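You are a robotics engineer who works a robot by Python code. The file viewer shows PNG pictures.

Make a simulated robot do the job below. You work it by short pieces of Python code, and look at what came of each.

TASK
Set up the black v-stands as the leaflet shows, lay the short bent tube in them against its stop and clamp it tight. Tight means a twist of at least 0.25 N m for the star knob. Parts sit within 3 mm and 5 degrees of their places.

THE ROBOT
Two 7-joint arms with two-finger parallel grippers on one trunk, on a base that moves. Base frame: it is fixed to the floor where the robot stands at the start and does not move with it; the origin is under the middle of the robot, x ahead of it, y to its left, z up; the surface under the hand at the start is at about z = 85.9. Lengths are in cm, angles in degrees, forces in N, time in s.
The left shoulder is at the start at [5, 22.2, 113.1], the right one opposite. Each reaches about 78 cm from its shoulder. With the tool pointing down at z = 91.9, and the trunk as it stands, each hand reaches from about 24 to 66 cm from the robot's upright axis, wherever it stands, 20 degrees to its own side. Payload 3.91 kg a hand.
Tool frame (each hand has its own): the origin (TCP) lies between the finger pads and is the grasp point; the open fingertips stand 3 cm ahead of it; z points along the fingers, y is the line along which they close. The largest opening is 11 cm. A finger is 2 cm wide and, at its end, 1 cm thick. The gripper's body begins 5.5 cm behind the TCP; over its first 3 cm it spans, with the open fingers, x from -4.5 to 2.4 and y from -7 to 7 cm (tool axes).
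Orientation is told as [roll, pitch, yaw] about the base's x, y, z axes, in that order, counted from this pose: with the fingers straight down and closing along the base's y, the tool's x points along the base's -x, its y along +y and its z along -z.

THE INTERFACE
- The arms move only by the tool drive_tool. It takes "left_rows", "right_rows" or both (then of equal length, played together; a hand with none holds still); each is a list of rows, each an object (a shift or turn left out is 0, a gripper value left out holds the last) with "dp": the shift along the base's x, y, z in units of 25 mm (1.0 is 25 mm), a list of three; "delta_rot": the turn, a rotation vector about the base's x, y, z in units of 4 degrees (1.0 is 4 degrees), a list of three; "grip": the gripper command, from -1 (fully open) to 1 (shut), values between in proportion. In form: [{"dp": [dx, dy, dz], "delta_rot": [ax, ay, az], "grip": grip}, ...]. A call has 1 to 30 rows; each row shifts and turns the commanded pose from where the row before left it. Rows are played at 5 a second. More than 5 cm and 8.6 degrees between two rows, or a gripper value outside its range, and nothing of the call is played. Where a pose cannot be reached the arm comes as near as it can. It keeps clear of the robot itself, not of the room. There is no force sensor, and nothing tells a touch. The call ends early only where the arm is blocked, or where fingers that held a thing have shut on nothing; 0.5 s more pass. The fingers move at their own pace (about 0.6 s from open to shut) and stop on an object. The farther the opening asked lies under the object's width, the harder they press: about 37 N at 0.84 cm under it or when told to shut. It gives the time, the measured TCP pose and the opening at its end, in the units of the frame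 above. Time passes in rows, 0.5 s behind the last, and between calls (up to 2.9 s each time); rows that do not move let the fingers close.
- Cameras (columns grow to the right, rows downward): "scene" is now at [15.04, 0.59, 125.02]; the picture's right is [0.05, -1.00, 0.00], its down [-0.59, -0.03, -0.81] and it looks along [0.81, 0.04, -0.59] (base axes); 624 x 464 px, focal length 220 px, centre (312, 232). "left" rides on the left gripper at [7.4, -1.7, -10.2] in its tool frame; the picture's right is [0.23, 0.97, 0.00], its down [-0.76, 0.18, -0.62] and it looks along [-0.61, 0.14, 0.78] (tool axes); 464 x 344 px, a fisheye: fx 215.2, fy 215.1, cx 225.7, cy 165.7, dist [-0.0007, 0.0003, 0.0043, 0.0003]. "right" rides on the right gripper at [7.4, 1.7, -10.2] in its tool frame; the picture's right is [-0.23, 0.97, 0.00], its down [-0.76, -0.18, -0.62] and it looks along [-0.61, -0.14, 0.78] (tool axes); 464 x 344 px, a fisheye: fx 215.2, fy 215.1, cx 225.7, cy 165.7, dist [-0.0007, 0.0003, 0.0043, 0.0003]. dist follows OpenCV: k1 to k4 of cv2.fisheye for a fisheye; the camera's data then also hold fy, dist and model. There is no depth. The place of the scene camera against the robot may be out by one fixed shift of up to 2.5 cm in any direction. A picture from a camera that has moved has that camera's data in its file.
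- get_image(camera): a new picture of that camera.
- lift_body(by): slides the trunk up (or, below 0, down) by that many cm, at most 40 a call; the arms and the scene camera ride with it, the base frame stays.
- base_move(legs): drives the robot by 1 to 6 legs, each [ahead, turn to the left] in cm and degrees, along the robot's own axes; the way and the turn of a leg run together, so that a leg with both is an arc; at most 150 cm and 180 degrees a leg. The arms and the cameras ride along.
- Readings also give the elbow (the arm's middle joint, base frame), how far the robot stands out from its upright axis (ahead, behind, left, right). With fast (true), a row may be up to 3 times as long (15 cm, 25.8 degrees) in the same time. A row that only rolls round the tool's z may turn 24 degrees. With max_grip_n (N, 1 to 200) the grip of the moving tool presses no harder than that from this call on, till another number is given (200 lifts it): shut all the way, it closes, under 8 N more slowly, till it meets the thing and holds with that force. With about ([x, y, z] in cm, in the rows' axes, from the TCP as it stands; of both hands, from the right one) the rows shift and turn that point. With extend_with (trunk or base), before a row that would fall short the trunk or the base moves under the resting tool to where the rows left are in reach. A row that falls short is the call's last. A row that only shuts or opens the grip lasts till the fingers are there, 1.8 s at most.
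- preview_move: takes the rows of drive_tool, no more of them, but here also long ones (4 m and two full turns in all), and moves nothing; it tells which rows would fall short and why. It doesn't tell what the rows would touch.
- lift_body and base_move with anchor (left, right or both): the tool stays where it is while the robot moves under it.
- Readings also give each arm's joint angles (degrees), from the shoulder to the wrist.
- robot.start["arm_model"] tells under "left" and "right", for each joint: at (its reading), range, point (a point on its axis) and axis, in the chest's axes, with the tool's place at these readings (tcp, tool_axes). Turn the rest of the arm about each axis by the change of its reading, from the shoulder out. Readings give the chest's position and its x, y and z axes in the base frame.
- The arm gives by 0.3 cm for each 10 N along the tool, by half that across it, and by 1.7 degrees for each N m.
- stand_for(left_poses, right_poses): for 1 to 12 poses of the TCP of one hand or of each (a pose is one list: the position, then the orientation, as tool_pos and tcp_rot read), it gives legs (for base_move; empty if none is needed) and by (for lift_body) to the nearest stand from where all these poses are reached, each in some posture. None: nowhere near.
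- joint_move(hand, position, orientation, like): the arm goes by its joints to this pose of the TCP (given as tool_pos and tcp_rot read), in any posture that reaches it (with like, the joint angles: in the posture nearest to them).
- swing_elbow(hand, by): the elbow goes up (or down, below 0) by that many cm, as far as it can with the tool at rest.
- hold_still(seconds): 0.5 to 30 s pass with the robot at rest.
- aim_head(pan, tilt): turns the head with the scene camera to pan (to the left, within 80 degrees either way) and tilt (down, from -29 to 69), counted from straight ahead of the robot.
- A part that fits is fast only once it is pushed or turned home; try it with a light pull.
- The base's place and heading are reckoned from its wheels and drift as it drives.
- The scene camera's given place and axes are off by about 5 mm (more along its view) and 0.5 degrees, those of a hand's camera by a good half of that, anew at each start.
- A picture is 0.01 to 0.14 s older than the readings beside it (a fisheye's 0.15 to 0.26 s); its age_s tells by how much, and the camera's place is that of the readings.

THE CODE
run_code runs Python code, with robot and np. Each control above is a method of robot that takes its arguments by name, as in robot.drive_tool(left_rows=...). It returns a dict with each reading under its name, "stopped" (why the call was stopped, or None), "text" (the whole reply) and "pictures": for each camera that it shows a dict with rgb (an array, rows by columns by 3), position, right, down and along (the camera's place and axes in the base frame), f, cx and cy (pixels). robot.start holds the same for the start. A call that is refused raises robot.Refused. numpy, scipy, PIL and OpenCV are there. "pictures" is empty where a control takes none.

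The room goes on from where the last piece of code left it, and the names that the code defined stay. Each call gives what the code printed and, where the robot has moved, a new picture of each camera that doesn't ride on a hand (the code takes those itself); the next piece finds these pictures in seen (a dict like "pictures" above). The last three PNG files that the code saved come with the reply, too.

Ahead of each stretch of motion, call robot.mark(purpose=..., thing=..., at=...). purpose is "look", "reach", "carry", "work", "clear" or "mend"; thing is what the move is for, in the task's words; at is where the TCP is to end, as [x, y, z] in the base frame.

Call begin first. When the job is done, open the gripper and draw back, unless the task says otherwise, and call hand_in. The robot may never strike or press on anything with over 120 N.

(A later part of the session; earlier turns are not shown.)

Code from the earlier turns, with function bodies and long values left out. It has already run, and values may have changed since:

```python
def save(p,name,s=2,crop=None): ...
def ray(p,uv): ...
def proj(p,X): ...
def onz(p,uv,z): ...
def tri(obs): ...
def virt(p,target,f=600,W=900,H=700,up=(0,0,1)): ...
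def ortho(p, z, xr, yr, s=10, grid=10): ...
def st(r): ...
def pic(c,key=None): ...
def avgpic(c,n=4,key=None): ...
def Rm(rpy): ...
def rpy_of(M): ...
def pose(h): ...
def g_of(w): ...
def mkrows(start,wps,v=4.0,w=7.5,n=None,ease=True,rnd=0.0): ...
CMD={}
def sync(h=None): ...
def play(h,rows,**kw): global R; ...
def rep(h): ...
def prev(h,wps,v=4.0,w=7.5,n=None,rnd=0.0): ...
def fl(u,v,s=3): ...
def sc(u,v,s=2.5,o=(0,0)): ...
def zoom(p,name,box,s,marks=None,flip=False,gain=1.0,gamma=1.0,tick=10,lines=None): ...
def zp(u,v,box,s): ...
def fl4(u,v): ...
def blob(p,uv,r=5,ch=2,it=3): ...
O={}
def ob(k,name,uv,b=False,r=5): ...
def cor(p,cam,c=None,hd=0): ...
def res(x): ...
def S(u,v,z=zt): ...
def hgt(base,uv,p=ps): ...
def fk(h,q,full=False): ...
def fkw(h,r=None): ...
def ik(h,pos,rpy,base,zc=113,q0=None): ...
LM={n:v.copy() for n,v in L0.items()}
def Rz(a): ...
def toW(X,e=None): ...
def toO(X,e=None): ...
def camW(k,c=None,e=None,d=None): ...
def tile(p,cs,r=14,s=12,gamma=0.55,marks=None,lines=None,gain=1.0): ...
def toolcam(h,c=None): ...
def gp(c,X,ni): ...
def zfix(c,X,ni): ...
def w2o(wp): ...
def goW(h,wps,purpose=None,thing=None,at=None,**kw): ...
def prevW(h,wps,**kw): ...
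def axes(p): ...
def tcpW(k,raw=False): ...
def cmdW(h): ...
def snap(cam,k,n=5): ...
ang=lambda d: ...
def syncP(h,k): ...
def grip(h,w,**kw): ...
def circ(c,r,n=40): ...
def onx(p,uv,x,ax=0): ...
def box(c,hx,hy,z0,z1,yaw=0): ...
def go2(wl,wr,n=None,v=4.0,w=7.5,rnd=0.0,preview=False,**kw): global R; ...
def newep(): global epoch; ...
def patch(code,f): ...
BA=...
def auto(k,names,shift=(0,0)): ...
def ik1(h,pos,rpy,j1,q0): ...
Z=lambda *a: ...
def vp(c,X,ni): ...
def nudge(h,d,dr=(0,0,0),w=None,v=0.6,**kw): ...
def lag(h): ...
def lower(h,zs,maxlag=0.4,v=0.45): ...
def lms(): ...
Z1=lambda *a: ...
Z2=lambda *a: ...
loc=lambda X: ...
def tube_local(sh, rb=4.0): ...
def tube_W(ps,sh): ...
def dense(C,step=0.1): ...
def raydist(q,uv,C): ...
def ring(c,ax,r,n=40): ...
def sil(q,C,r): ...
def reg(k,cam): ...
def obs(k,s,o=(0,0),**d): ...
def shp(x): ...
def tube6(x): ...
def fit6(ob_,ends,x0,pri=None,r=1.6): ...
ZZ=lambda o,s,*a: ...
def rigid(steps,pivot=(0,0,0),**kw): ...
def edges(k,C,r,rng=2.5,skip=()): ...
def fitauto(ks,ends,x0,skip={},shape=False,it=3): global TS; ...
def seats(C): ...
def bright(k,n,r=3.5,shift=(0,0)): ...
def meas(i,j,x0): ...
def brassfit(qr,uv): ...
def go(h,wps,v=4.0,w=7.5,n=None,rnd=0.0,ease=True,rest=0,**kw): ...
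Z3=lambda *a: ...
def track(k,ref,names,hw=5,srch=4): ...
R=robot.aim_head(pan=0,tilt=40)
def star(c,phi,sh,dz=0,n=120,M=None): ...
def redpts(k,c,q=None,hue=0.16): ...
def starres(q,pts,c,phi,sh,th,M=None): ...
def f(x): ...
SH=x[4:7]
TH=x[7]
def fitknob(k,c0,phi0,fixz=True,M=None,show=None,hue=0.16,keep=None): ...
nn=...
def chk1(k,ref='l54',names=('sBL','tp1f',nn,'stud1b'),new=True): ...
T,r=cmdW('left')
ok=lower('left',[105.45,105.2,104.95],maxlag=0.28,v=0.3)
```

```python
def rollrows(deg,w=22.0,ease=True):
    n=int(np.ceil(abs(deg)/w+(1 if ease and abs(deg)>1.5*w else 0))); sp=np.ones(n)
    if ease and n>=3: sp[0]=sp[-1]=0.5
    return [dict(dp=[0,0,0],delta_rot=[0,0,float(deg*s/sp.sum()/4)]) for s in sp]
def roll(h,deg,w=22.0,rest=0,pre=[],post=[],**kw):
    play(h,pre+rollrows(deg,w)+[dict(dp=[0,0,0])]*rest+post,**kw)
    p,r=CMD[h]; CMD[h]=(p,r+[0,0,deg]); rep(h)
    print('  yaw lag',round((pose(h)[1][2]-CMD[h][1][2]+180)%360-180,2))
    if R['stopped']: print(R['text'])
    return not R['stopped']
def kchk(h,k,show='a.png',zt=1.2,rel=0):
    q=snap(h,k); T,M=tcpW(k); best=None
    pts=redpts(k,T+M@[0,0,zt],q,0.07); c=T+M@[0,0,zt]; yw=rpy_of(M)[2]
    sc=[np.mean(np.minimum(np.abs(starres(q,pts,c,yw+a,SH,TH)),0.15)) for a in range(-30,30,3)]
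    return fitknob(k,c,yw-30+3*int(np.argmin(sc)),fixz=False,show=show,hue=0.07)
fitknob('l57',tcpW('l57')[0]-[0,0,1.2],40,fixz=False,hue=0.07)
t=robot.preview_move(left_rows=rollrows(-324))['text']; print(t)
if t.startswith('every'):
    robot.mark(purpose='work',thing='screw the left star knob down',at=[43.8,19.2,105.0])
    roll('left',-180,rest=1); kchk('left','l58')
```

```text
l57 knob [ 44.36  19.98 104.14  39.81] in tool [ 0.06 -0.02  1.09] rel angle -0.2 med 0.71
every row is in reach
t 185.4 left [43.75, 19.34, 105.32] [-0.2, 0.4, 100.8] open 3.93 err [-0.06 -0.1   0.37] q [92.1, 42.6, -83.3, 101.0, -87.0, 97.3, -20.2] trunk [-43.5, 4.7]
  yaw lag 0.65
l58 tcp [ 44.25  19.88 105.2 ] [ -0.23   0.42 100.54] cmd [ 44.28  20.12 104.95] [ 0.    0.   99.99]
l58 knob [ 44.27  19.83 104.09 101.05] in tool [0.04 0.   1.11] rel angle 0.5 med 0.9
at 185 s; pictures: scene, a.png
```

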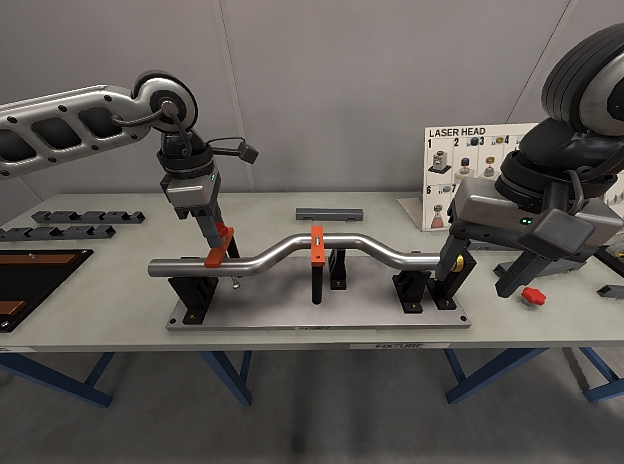

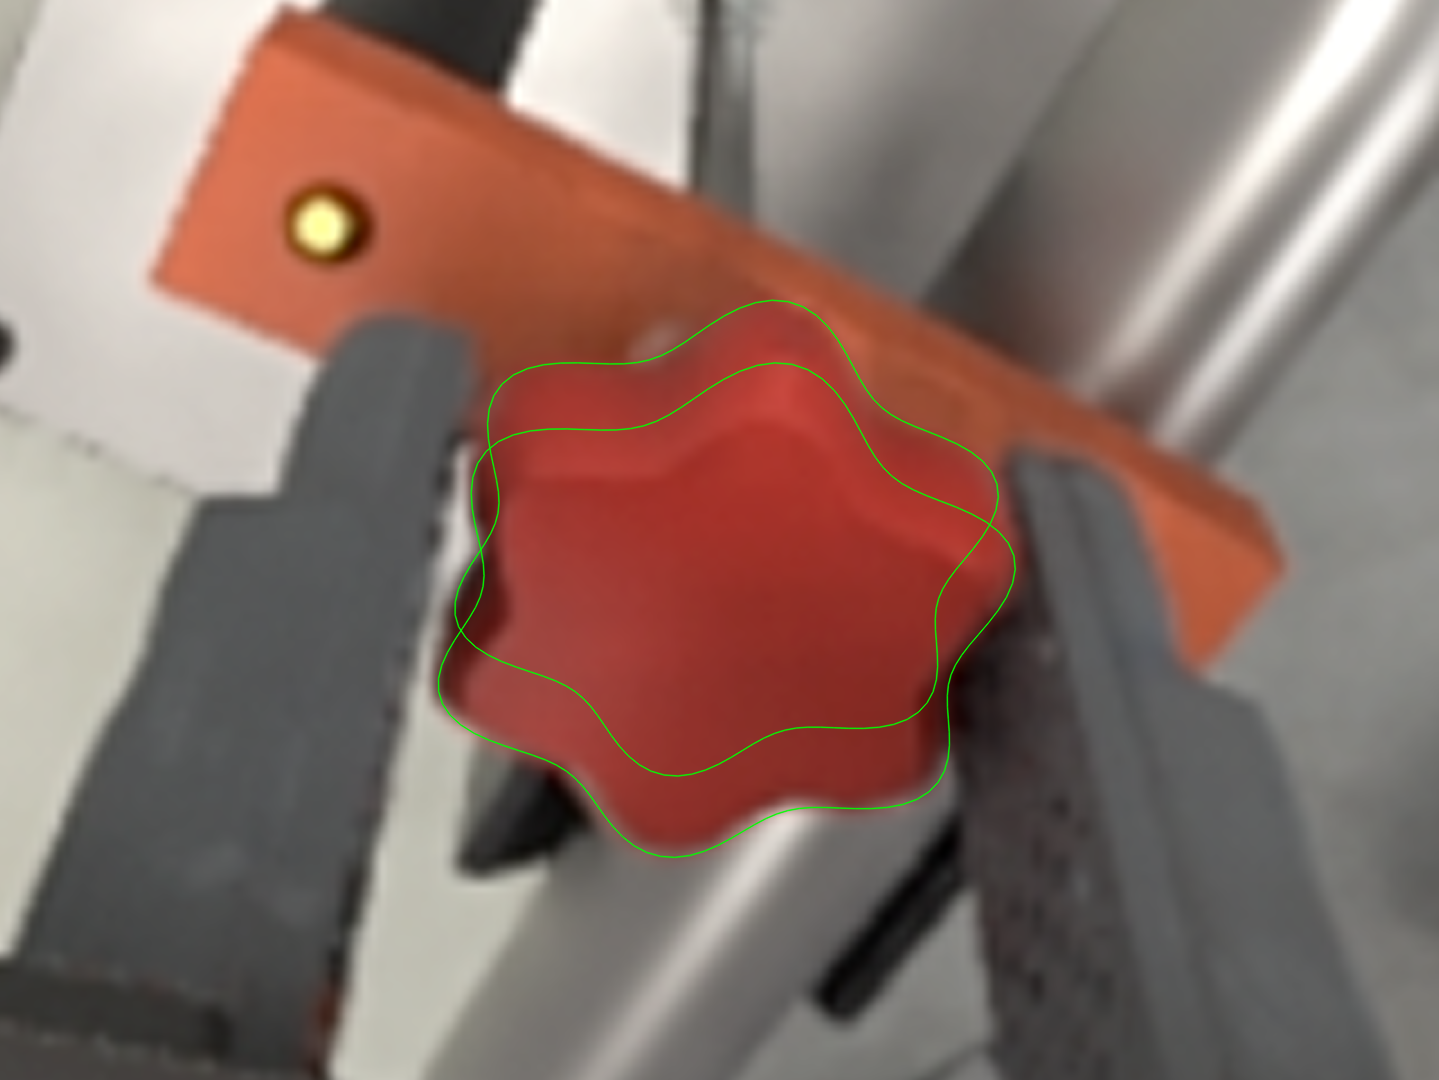

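```python
roll('left',-144,rest=1); kchk('left','l59')
q=snap('scene','s59'); zoom(q,'b.png',(190,205,260,275),14,gamma=0.8)
```

```text
t 187.4 left [43.78, 19.23, 105.25] [-0.2, -0.3, -43.5] open 3.93 err [-0.03 -0.21  0.3 ] q [89.9, 42.3, -80.8, 100.9, -88.3, 98.6, -164.2] trunk [-43.5, 4.7]
  yaw lag 0.35
l59 tcp [ 44.28  19.86 105.16] [ -0.23  -0.36 -43.55] cmd [ 44.28  20.12 104.95] [  0.     0.   -44.01]
l59 knob [ 44.27  19.87 104.04 -43.69] in tool [0.02 0.   1.12] rel angle -0.1 med 0.87
at 187 s; pictures: scene, a.png, b.png
```

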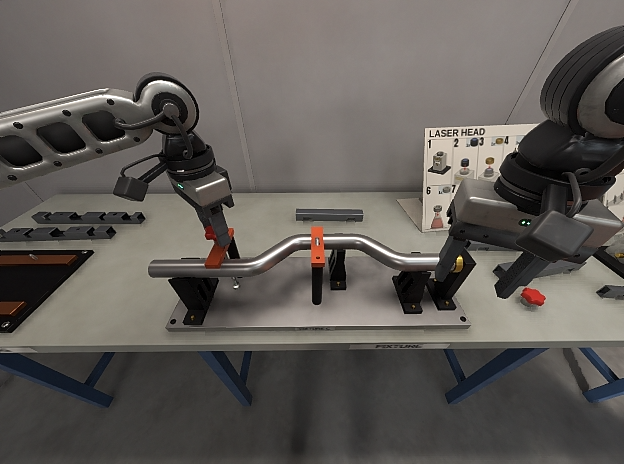

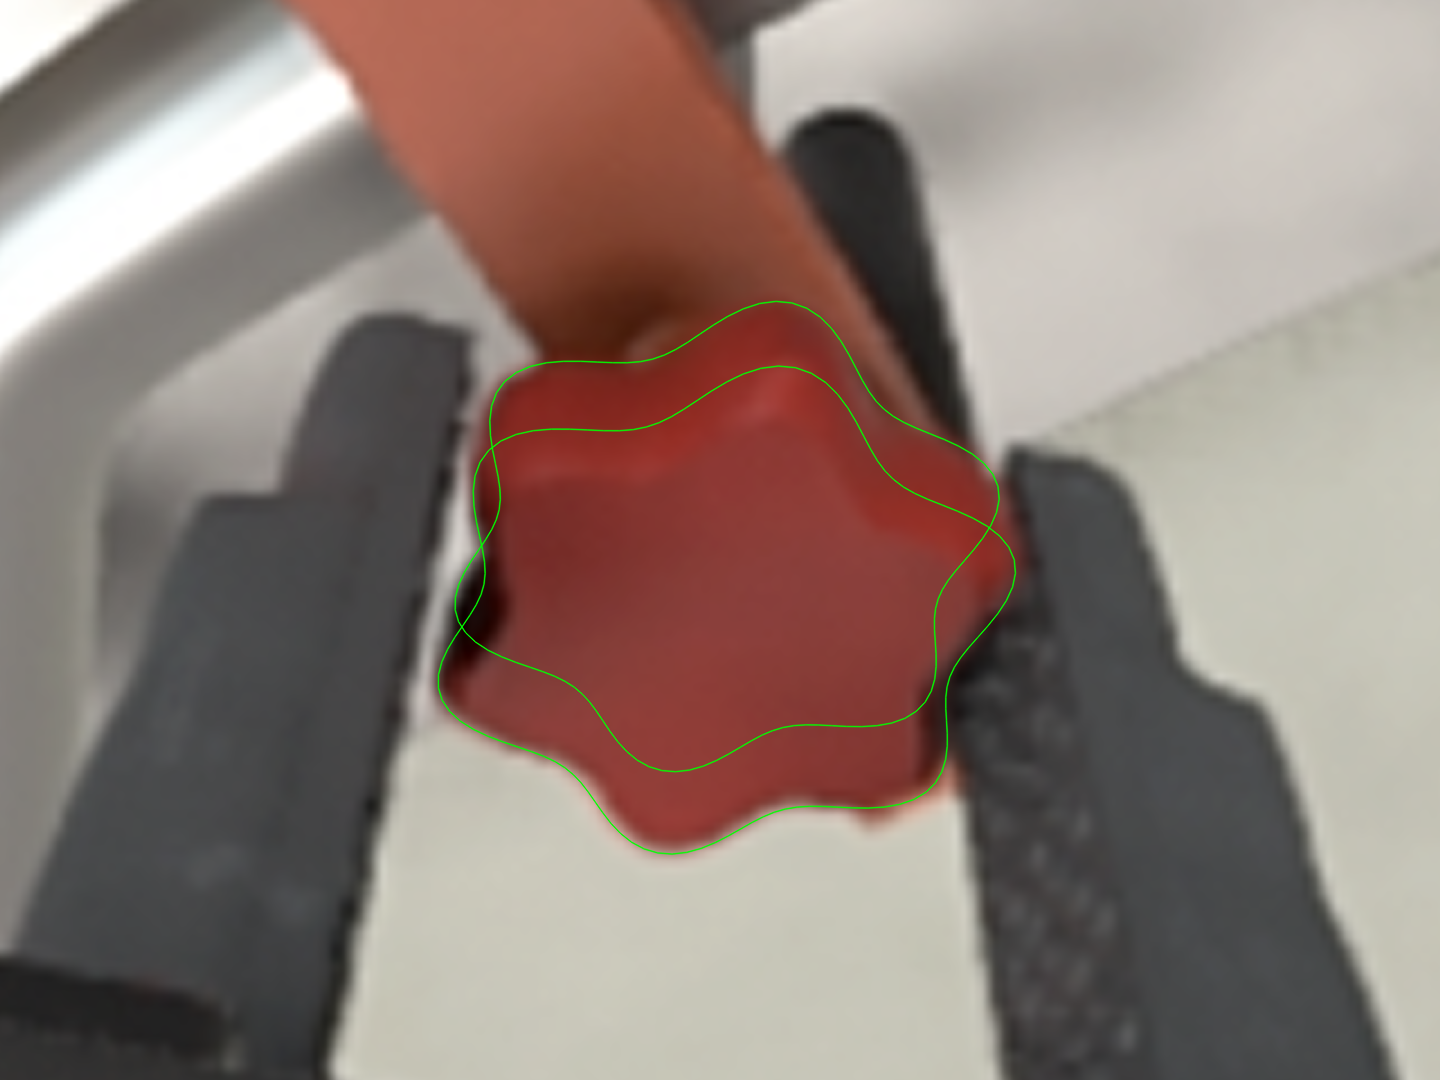

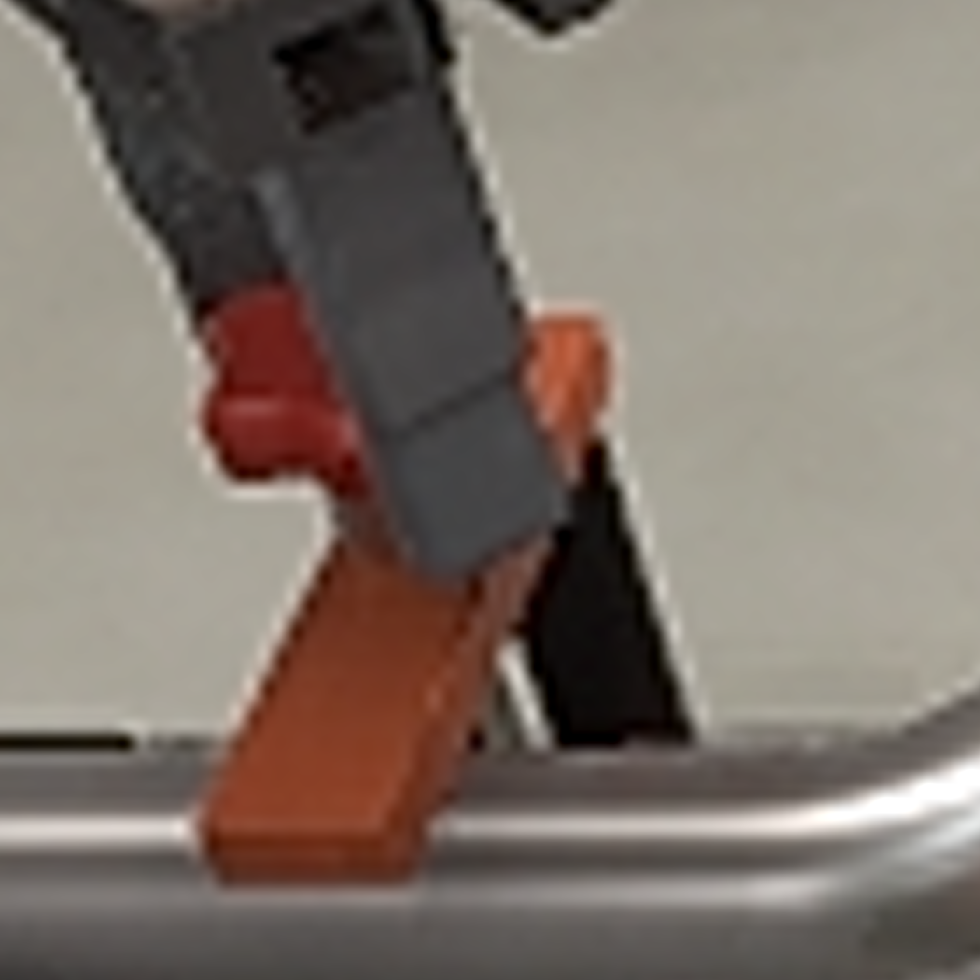

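```python
def nudge(h,d,w=None):
    p,r=CMD[h]; CMD[h]=(p+np.array(d,float),r); row=dict(dp=[float(x)/2.5 for x in d])
    if w is not None: row['grip']=g_of(w)
    return row
roll('left',324,w=23.5,pre=[dict(grip=g_of(5.3)),nudge('left',[-0.02,-0.09,0.12])],rest=1)
kchk('left','l60')
```

```text
t 191.5 left [43.7, 19.32, 105.12] [0.0, 0.1, -79.4] open 5.29 err [-0.09 -0.03  0.05] q [93.3, 42.8, -85.6, 101.4, -86.4, 96.1, 159.9] trunk [-43.5, 4.7]
  yaw lag 0.45
l60 tcp [ 44.11  19.95 105.  ] [  0.    -0.04 -79.46] cmd [ 44.26  20.03 105.07] [  0.     0.   279.99]
l60 knob [ 44.27  19.88 104.03 -99.69] in tool [-0.1   0.15  0.97] rel angle -20.2 med 0.67
at 191 s; pictures: scene, a.png
```

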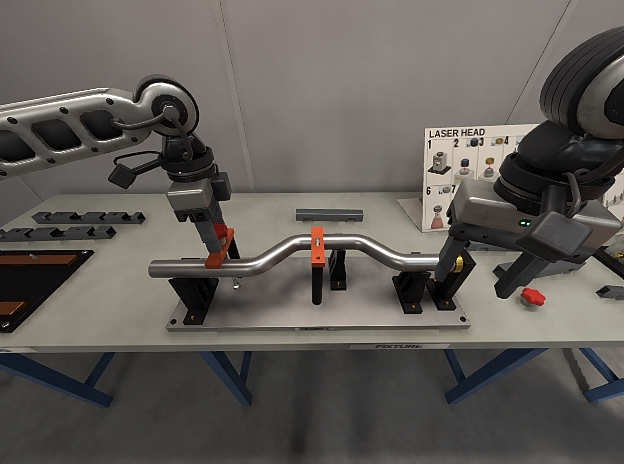

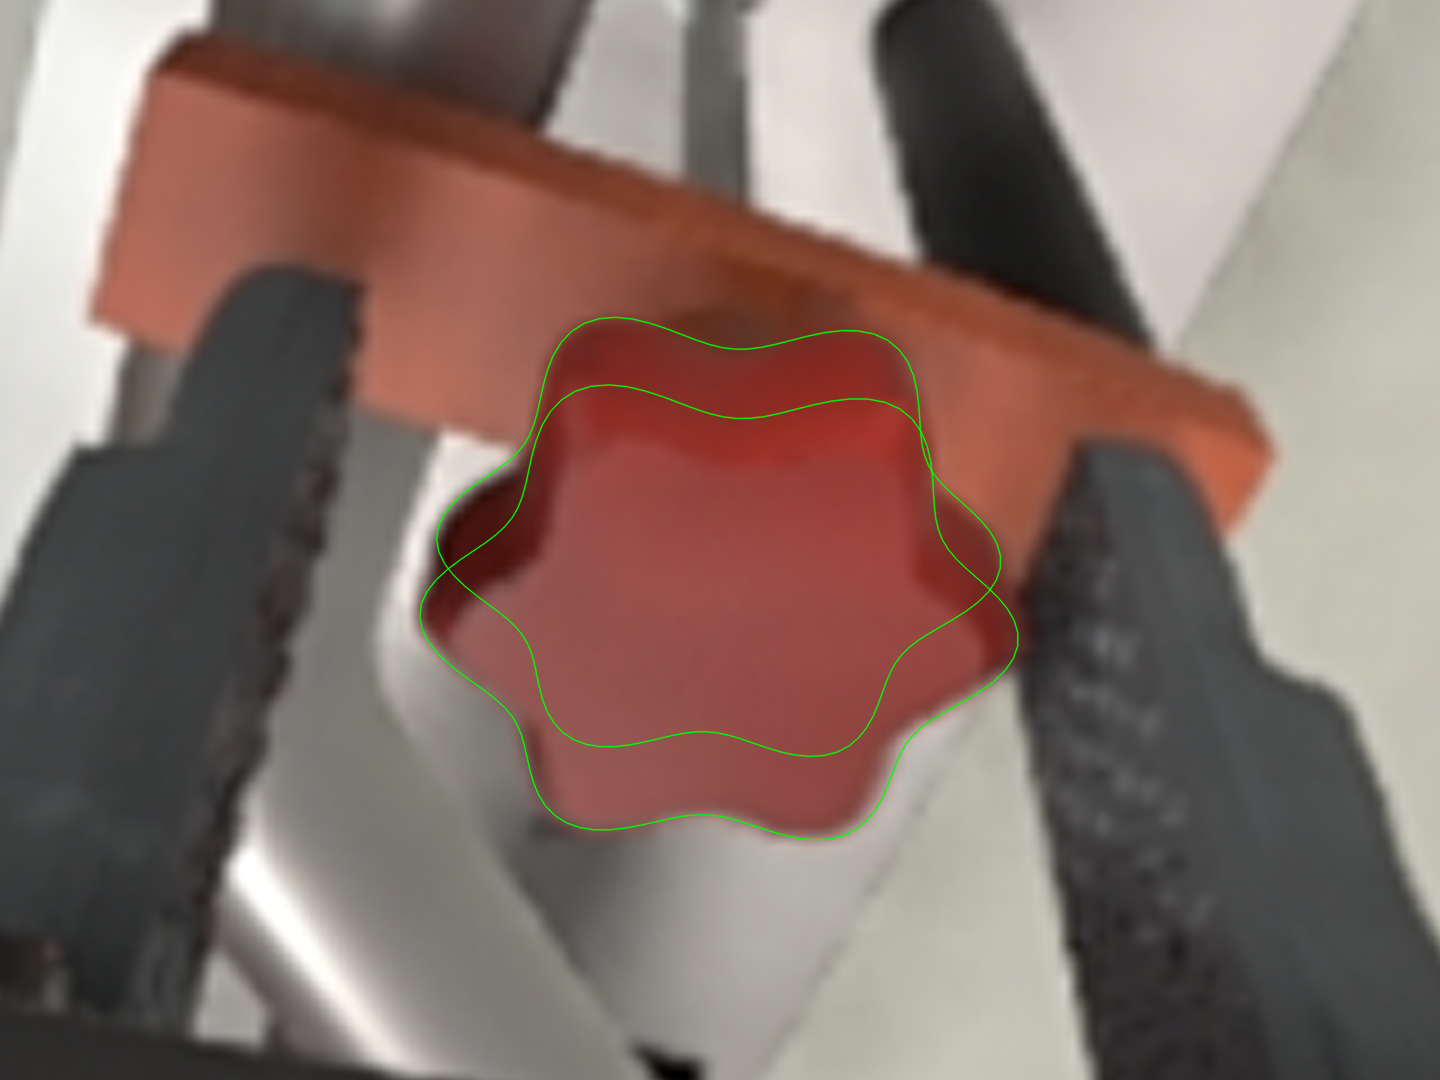

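```python
roll('left',-165,pre=[nudge('left',[0.10,-0.05,0],0),dict(grip=1.0),nudge('left',[0,0,-0.10])],rest=1); x=kchk('left','l61')
```

```text
t 194.3 left [43.82, 19.33, 104.92] [0.2, 0.1, 115.2] open 3.86 err [-0.07  0.03 -0.05] q [90.8, 42.3, -82.5, 100.8, -87.7, 97.8, -5.6] trunk [-43.5, 4.7]
  yaw lag 0.05
l61 tcp [ 44.27  19.96 104.88] [  0.18   0.04 115.01] cmd [ 44.36  19.98 104.97] [  0.     0.   114.99]
l61 knob [ 44.33  19.87 104.09  92.49] in tool [ 0.1  -0.02  0.79] rel angle -22.5 med 1.17
at 194 s; pictures: scene, a.png
```

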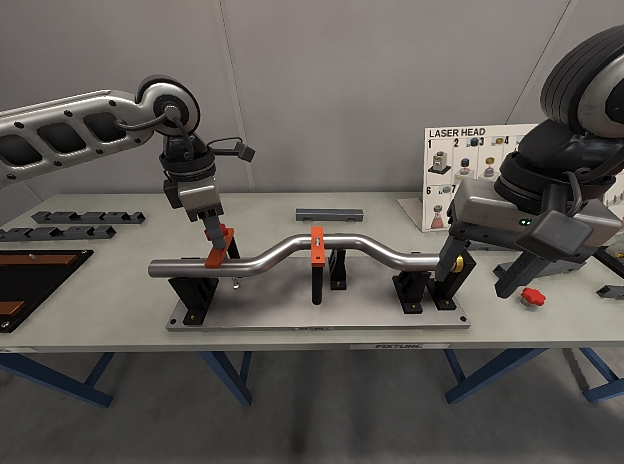

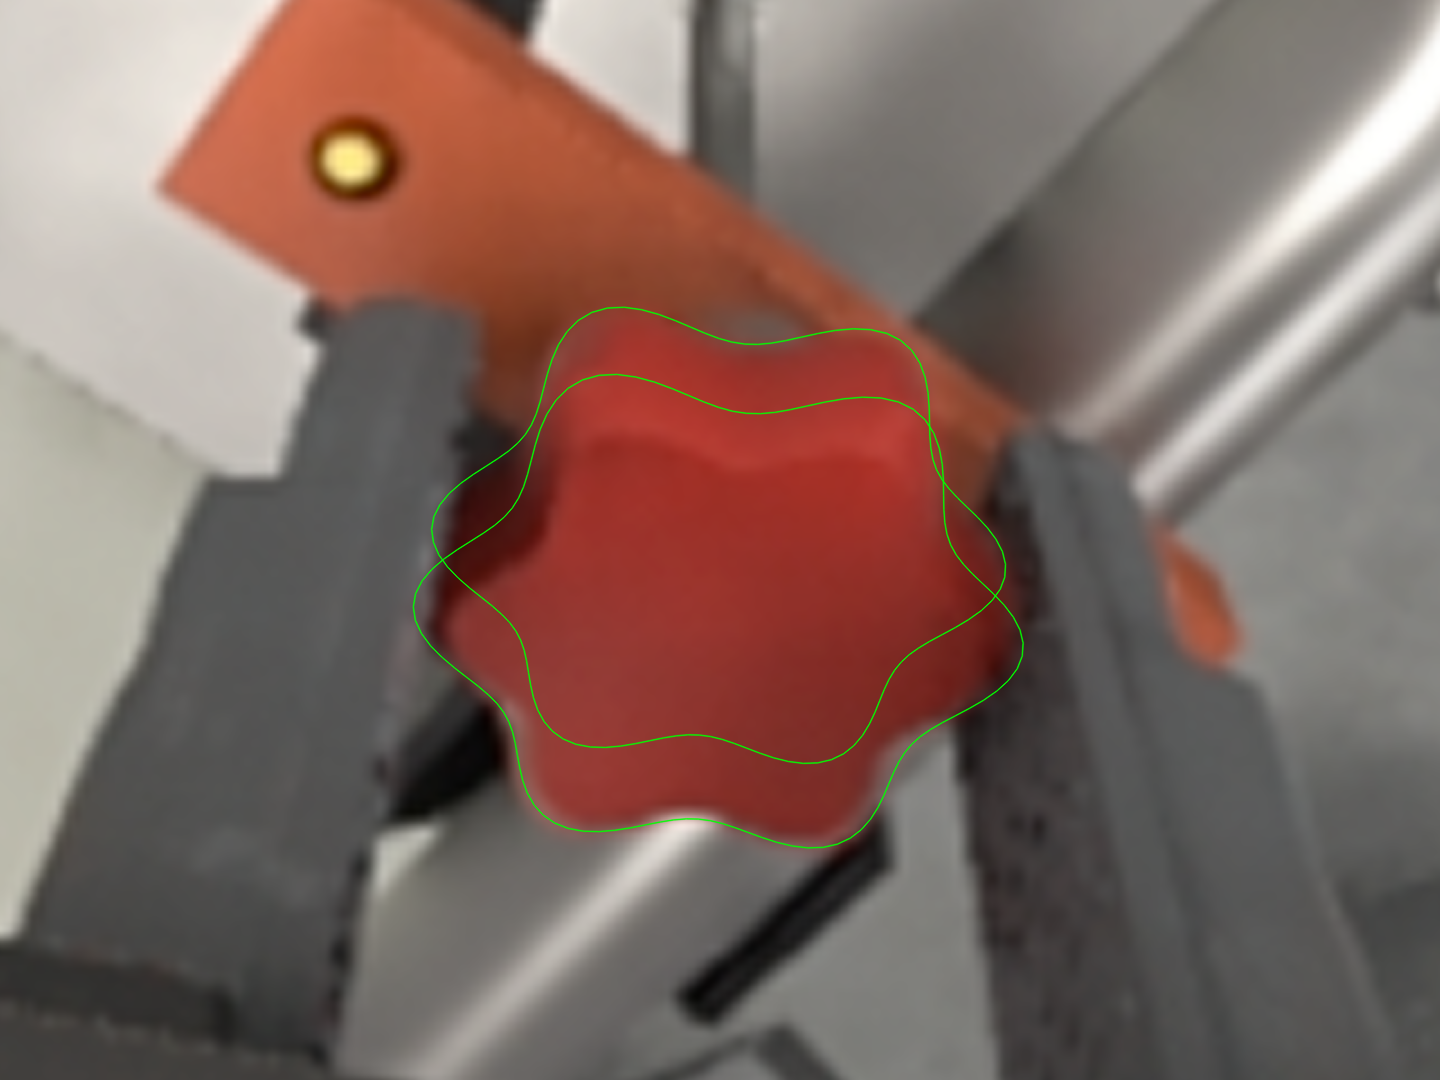

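```python
roll('left',-160,pre=[nudge('left',[0,0,-0.15])],rest=1); x=kchk('left','l62')
q=snap('scene','s62'); zoom(q,'b.png',(190,205,260,275),14,gamma=0.8)
```

```text
t 196.7 left [43.89, 19.26, 104.92] [0.2, 0.0, -44.8] open 3.86 err [ 0.   -0.04  0.1 ] q [89.9, 42.2, -81.4, 101.1, -88.6, 98.4, -165.4] trunk [-43.5, 4.7]
  yaw lag 0.05
l62 tcp [ 44.4   19.87 104.91] [  0.15  -0.14 -45.06] cmd [ 44.36  19.98 104.82] [  0.     0.   -45.01]
l62 knob [ 44.37  19.93 104.03 -67.9 ] in tool [0.07 0.02 0.88] rel angle -22.8 med 0.72
at 197 s; pictures: scene, a.png, b.png
```

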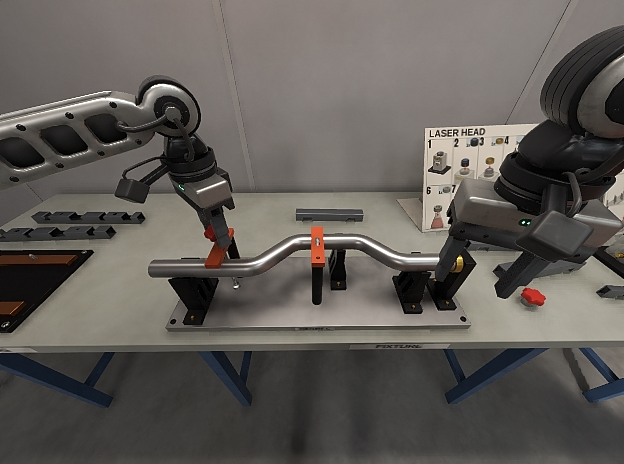

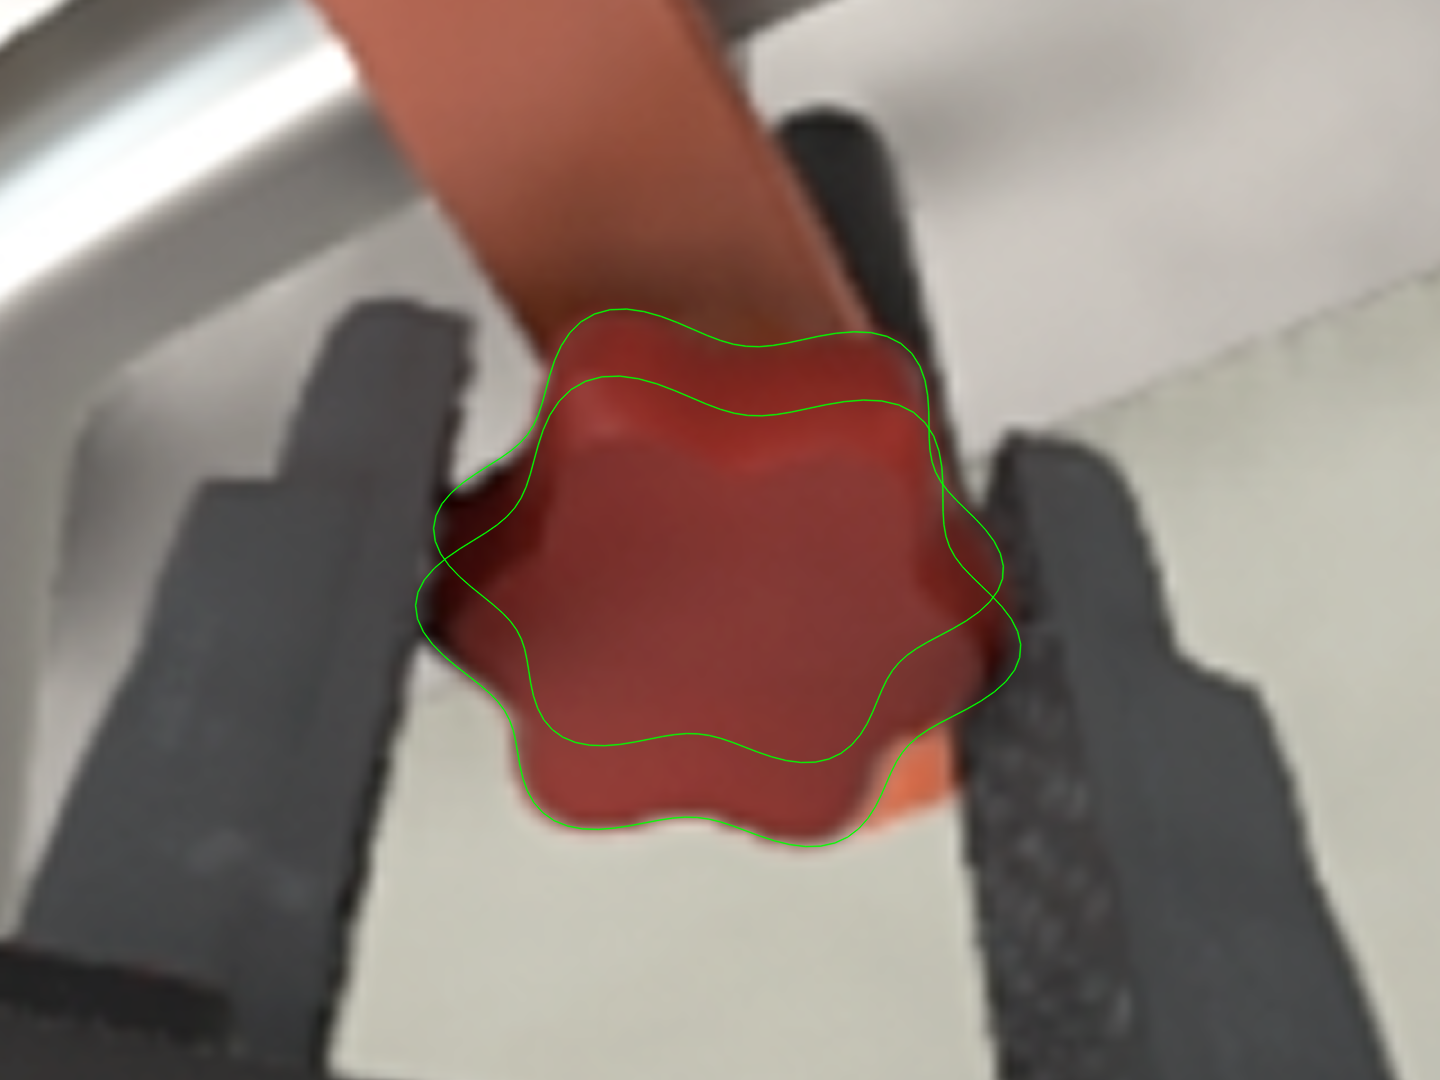

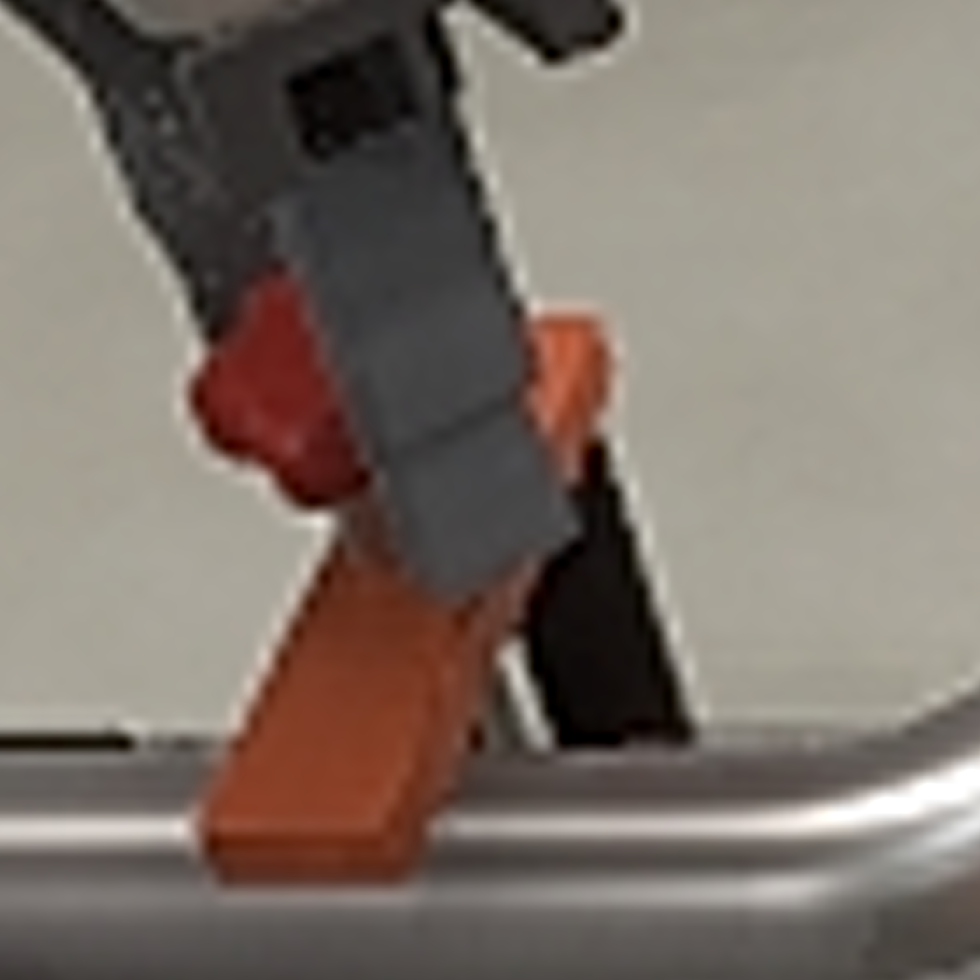

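```python
roll('left',326,w=23.5,pre=[dict(grip=g_of(5.3)),dict(dp=[0,0,0])],rest=1)
kchk('left','l63',show='b.png')
roll('left',-130,pre=[dict(grip=1.0),nudge('left',[0,0,-0.12])],rest=1); x=kchk('left','l64')
```

```text
t 200.7 left [43.72, 19.2, 104.82] [0.0, 0.3, -78.6] open 5.27 err [-0.17 -0.1  -0.  ] q [92.1, 42.4, -84.4, 101.1, -87.1, 96.7, 160.8] trunk [-43.5, 4.7]
  yaw lag 0.25
l63 tcp [ 44.24  19.96 104.87] [ -0.06   0.01 -78.67] cmd [ 44.36  19.98 104.82] [  0.     0.   280.99]
l63 knob [ 44.31  19.99 103.95 -63.49] in tool [0.02 0.07 0.92] rel angle 15.2 med 0.49
t 203.7 left [43.76, 19.15, 104.91] [0.1, 0.4, 151.5] open 3.81 err [-0.13 -0.15  0.21] q [91.2, 42.6, -83.2, 101.2, -87.8, 97.0, 30.8] trunk [-43.5, 4.7]
  yaw lag 0.35
l64 tcp [ 44.34  20.02 104.77] [  0.1    0.29 151.37] cmd [ 44.36  19.98 104.7 ] [  0.     0.   150.99]
l64 knob [ 44.36  20.   103.88 162.19] in tool [0.03 0.01 0.89] rel angle 10.8 med 0.82
at 204 s; pictures: scene, b.png, a.png
```

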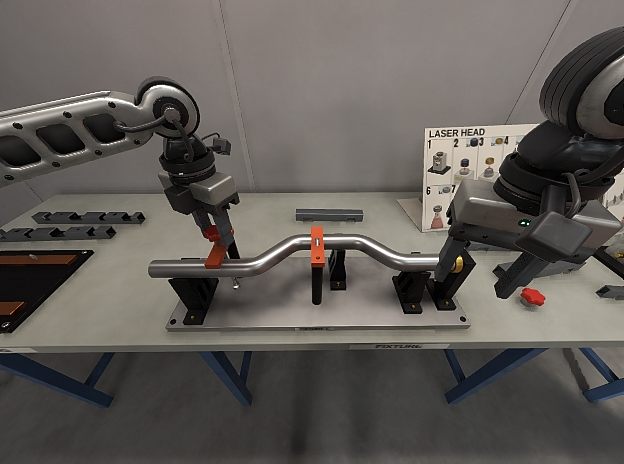

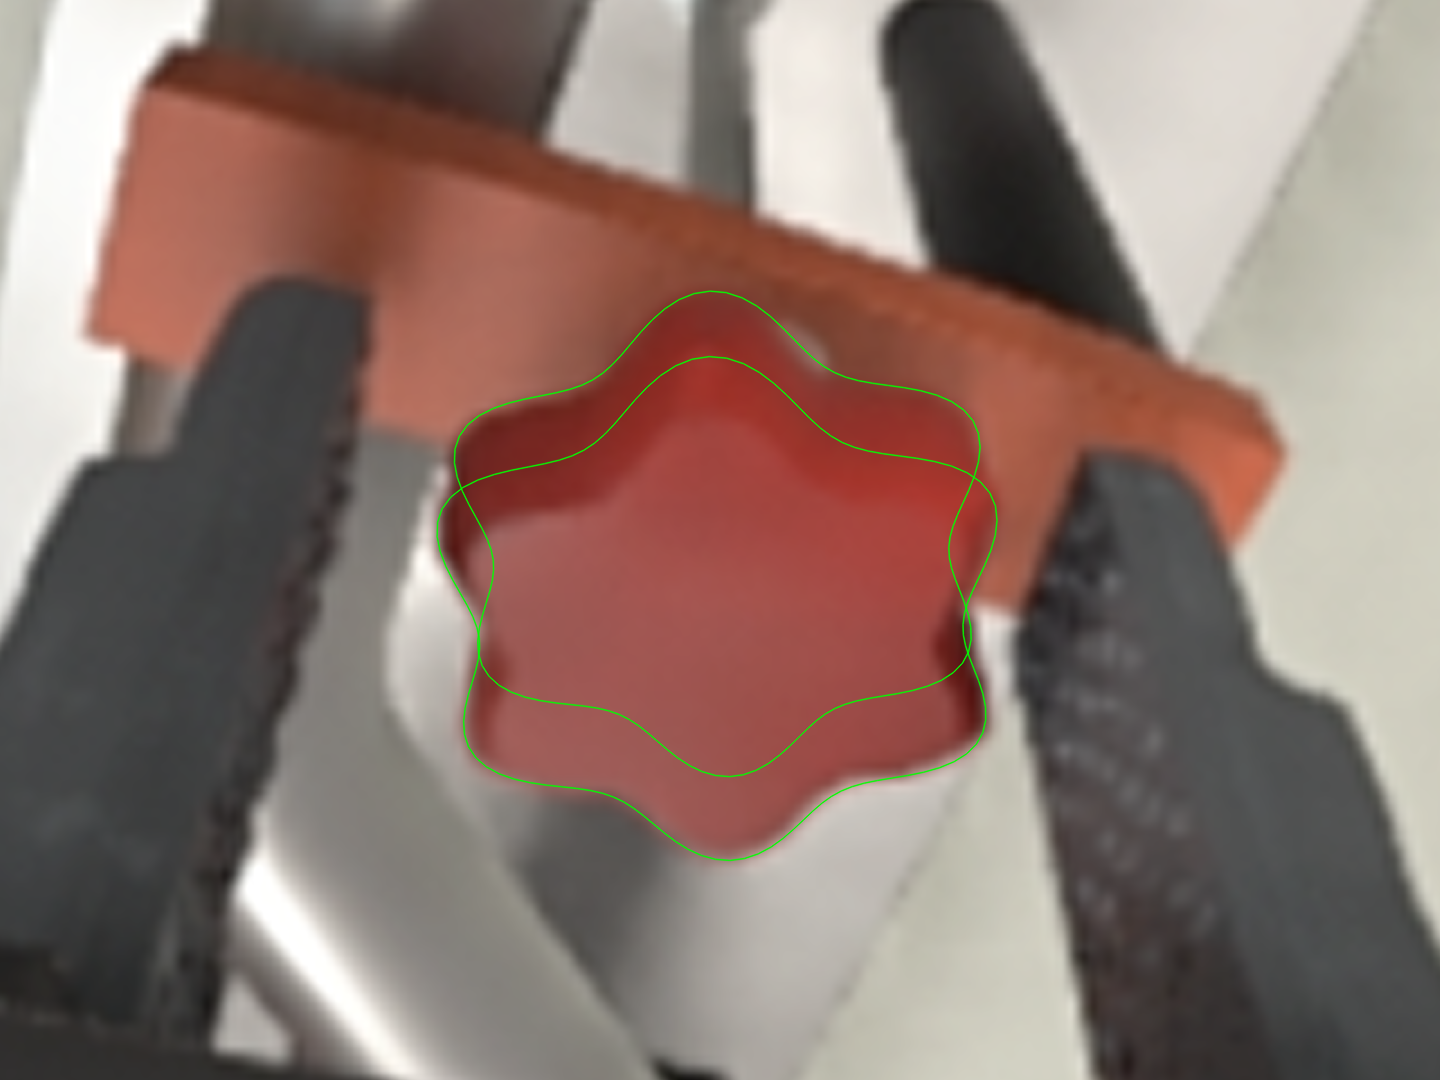

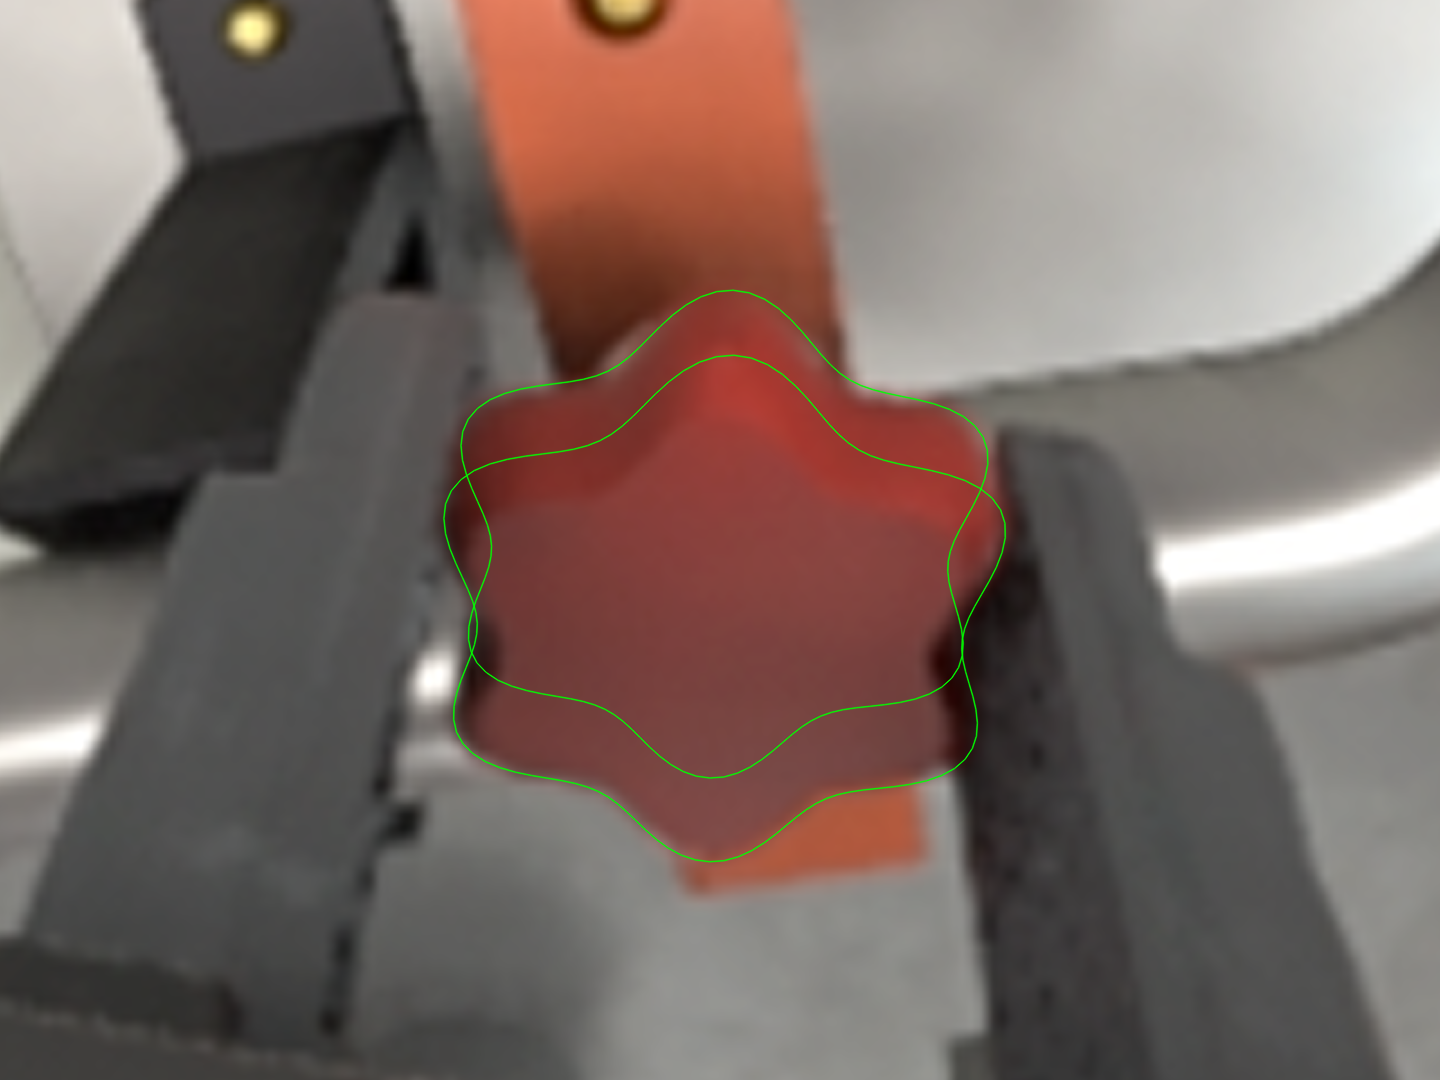

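```python
def rel(k,x): return (x[3]-rpy_of(tcpW(k)[1])[2]+30)%60-30
r0=rel('l64',x)
roll('left',-100,rest=1); x=kchk('left','l65',show='b.png')
if abs((rel('l65',x)-r0+30)%60-30)<2.5:
    roll('left',-96,rest=1); x=kchk('left','l66')
```

```text
t 205.2 left [43.74, 19.16, 104.86] [-0.1, 0.1, 51.3] open 3.81 err [-0.15 -0.14  0.16] q [90.2, 42.4, -82.0, 101.1, -88.2, 97.7, -69.4] trunk [-43.5, 4.7]
  yaw lag 0.15
l65 tcp [ 44.3   19.92 104.83] [-0.22  0.04 51.06] cmd [ 44.36  19.98 104.7 ] [ 0.    0.   50.99]
l65 knob [ 44.31  19.94 103.84  62.57] in tool [-0.02  0.01  0.98] rel angle 11.5 med 0.91
t 206.8 left [43.86, 19.26, 104.8] [-0.2, 0.0, -44.7] open 3.81 err [-0.03 -0.04  0.1 ] q [89.6, 42.3, -81.1, 101.1, -88.5, 98.4, -165.3] trunk [-43.5, 4.7]
  yaw lag 0.15
l66 tcp [ 44.22  19.88 104.76] [ -0.12  -0.2  -44.8 ] cmd [ 44.36  19.98 104.7 ] [  0.     0.   -45.01]
l66 knob [ 44.24  19.87 103.8  -33.1 ] in tool [-0.01  0.01  0.96] rel angle 11.7 med 0.96
at 207 s; pictures: scene, b.png, a.png
```

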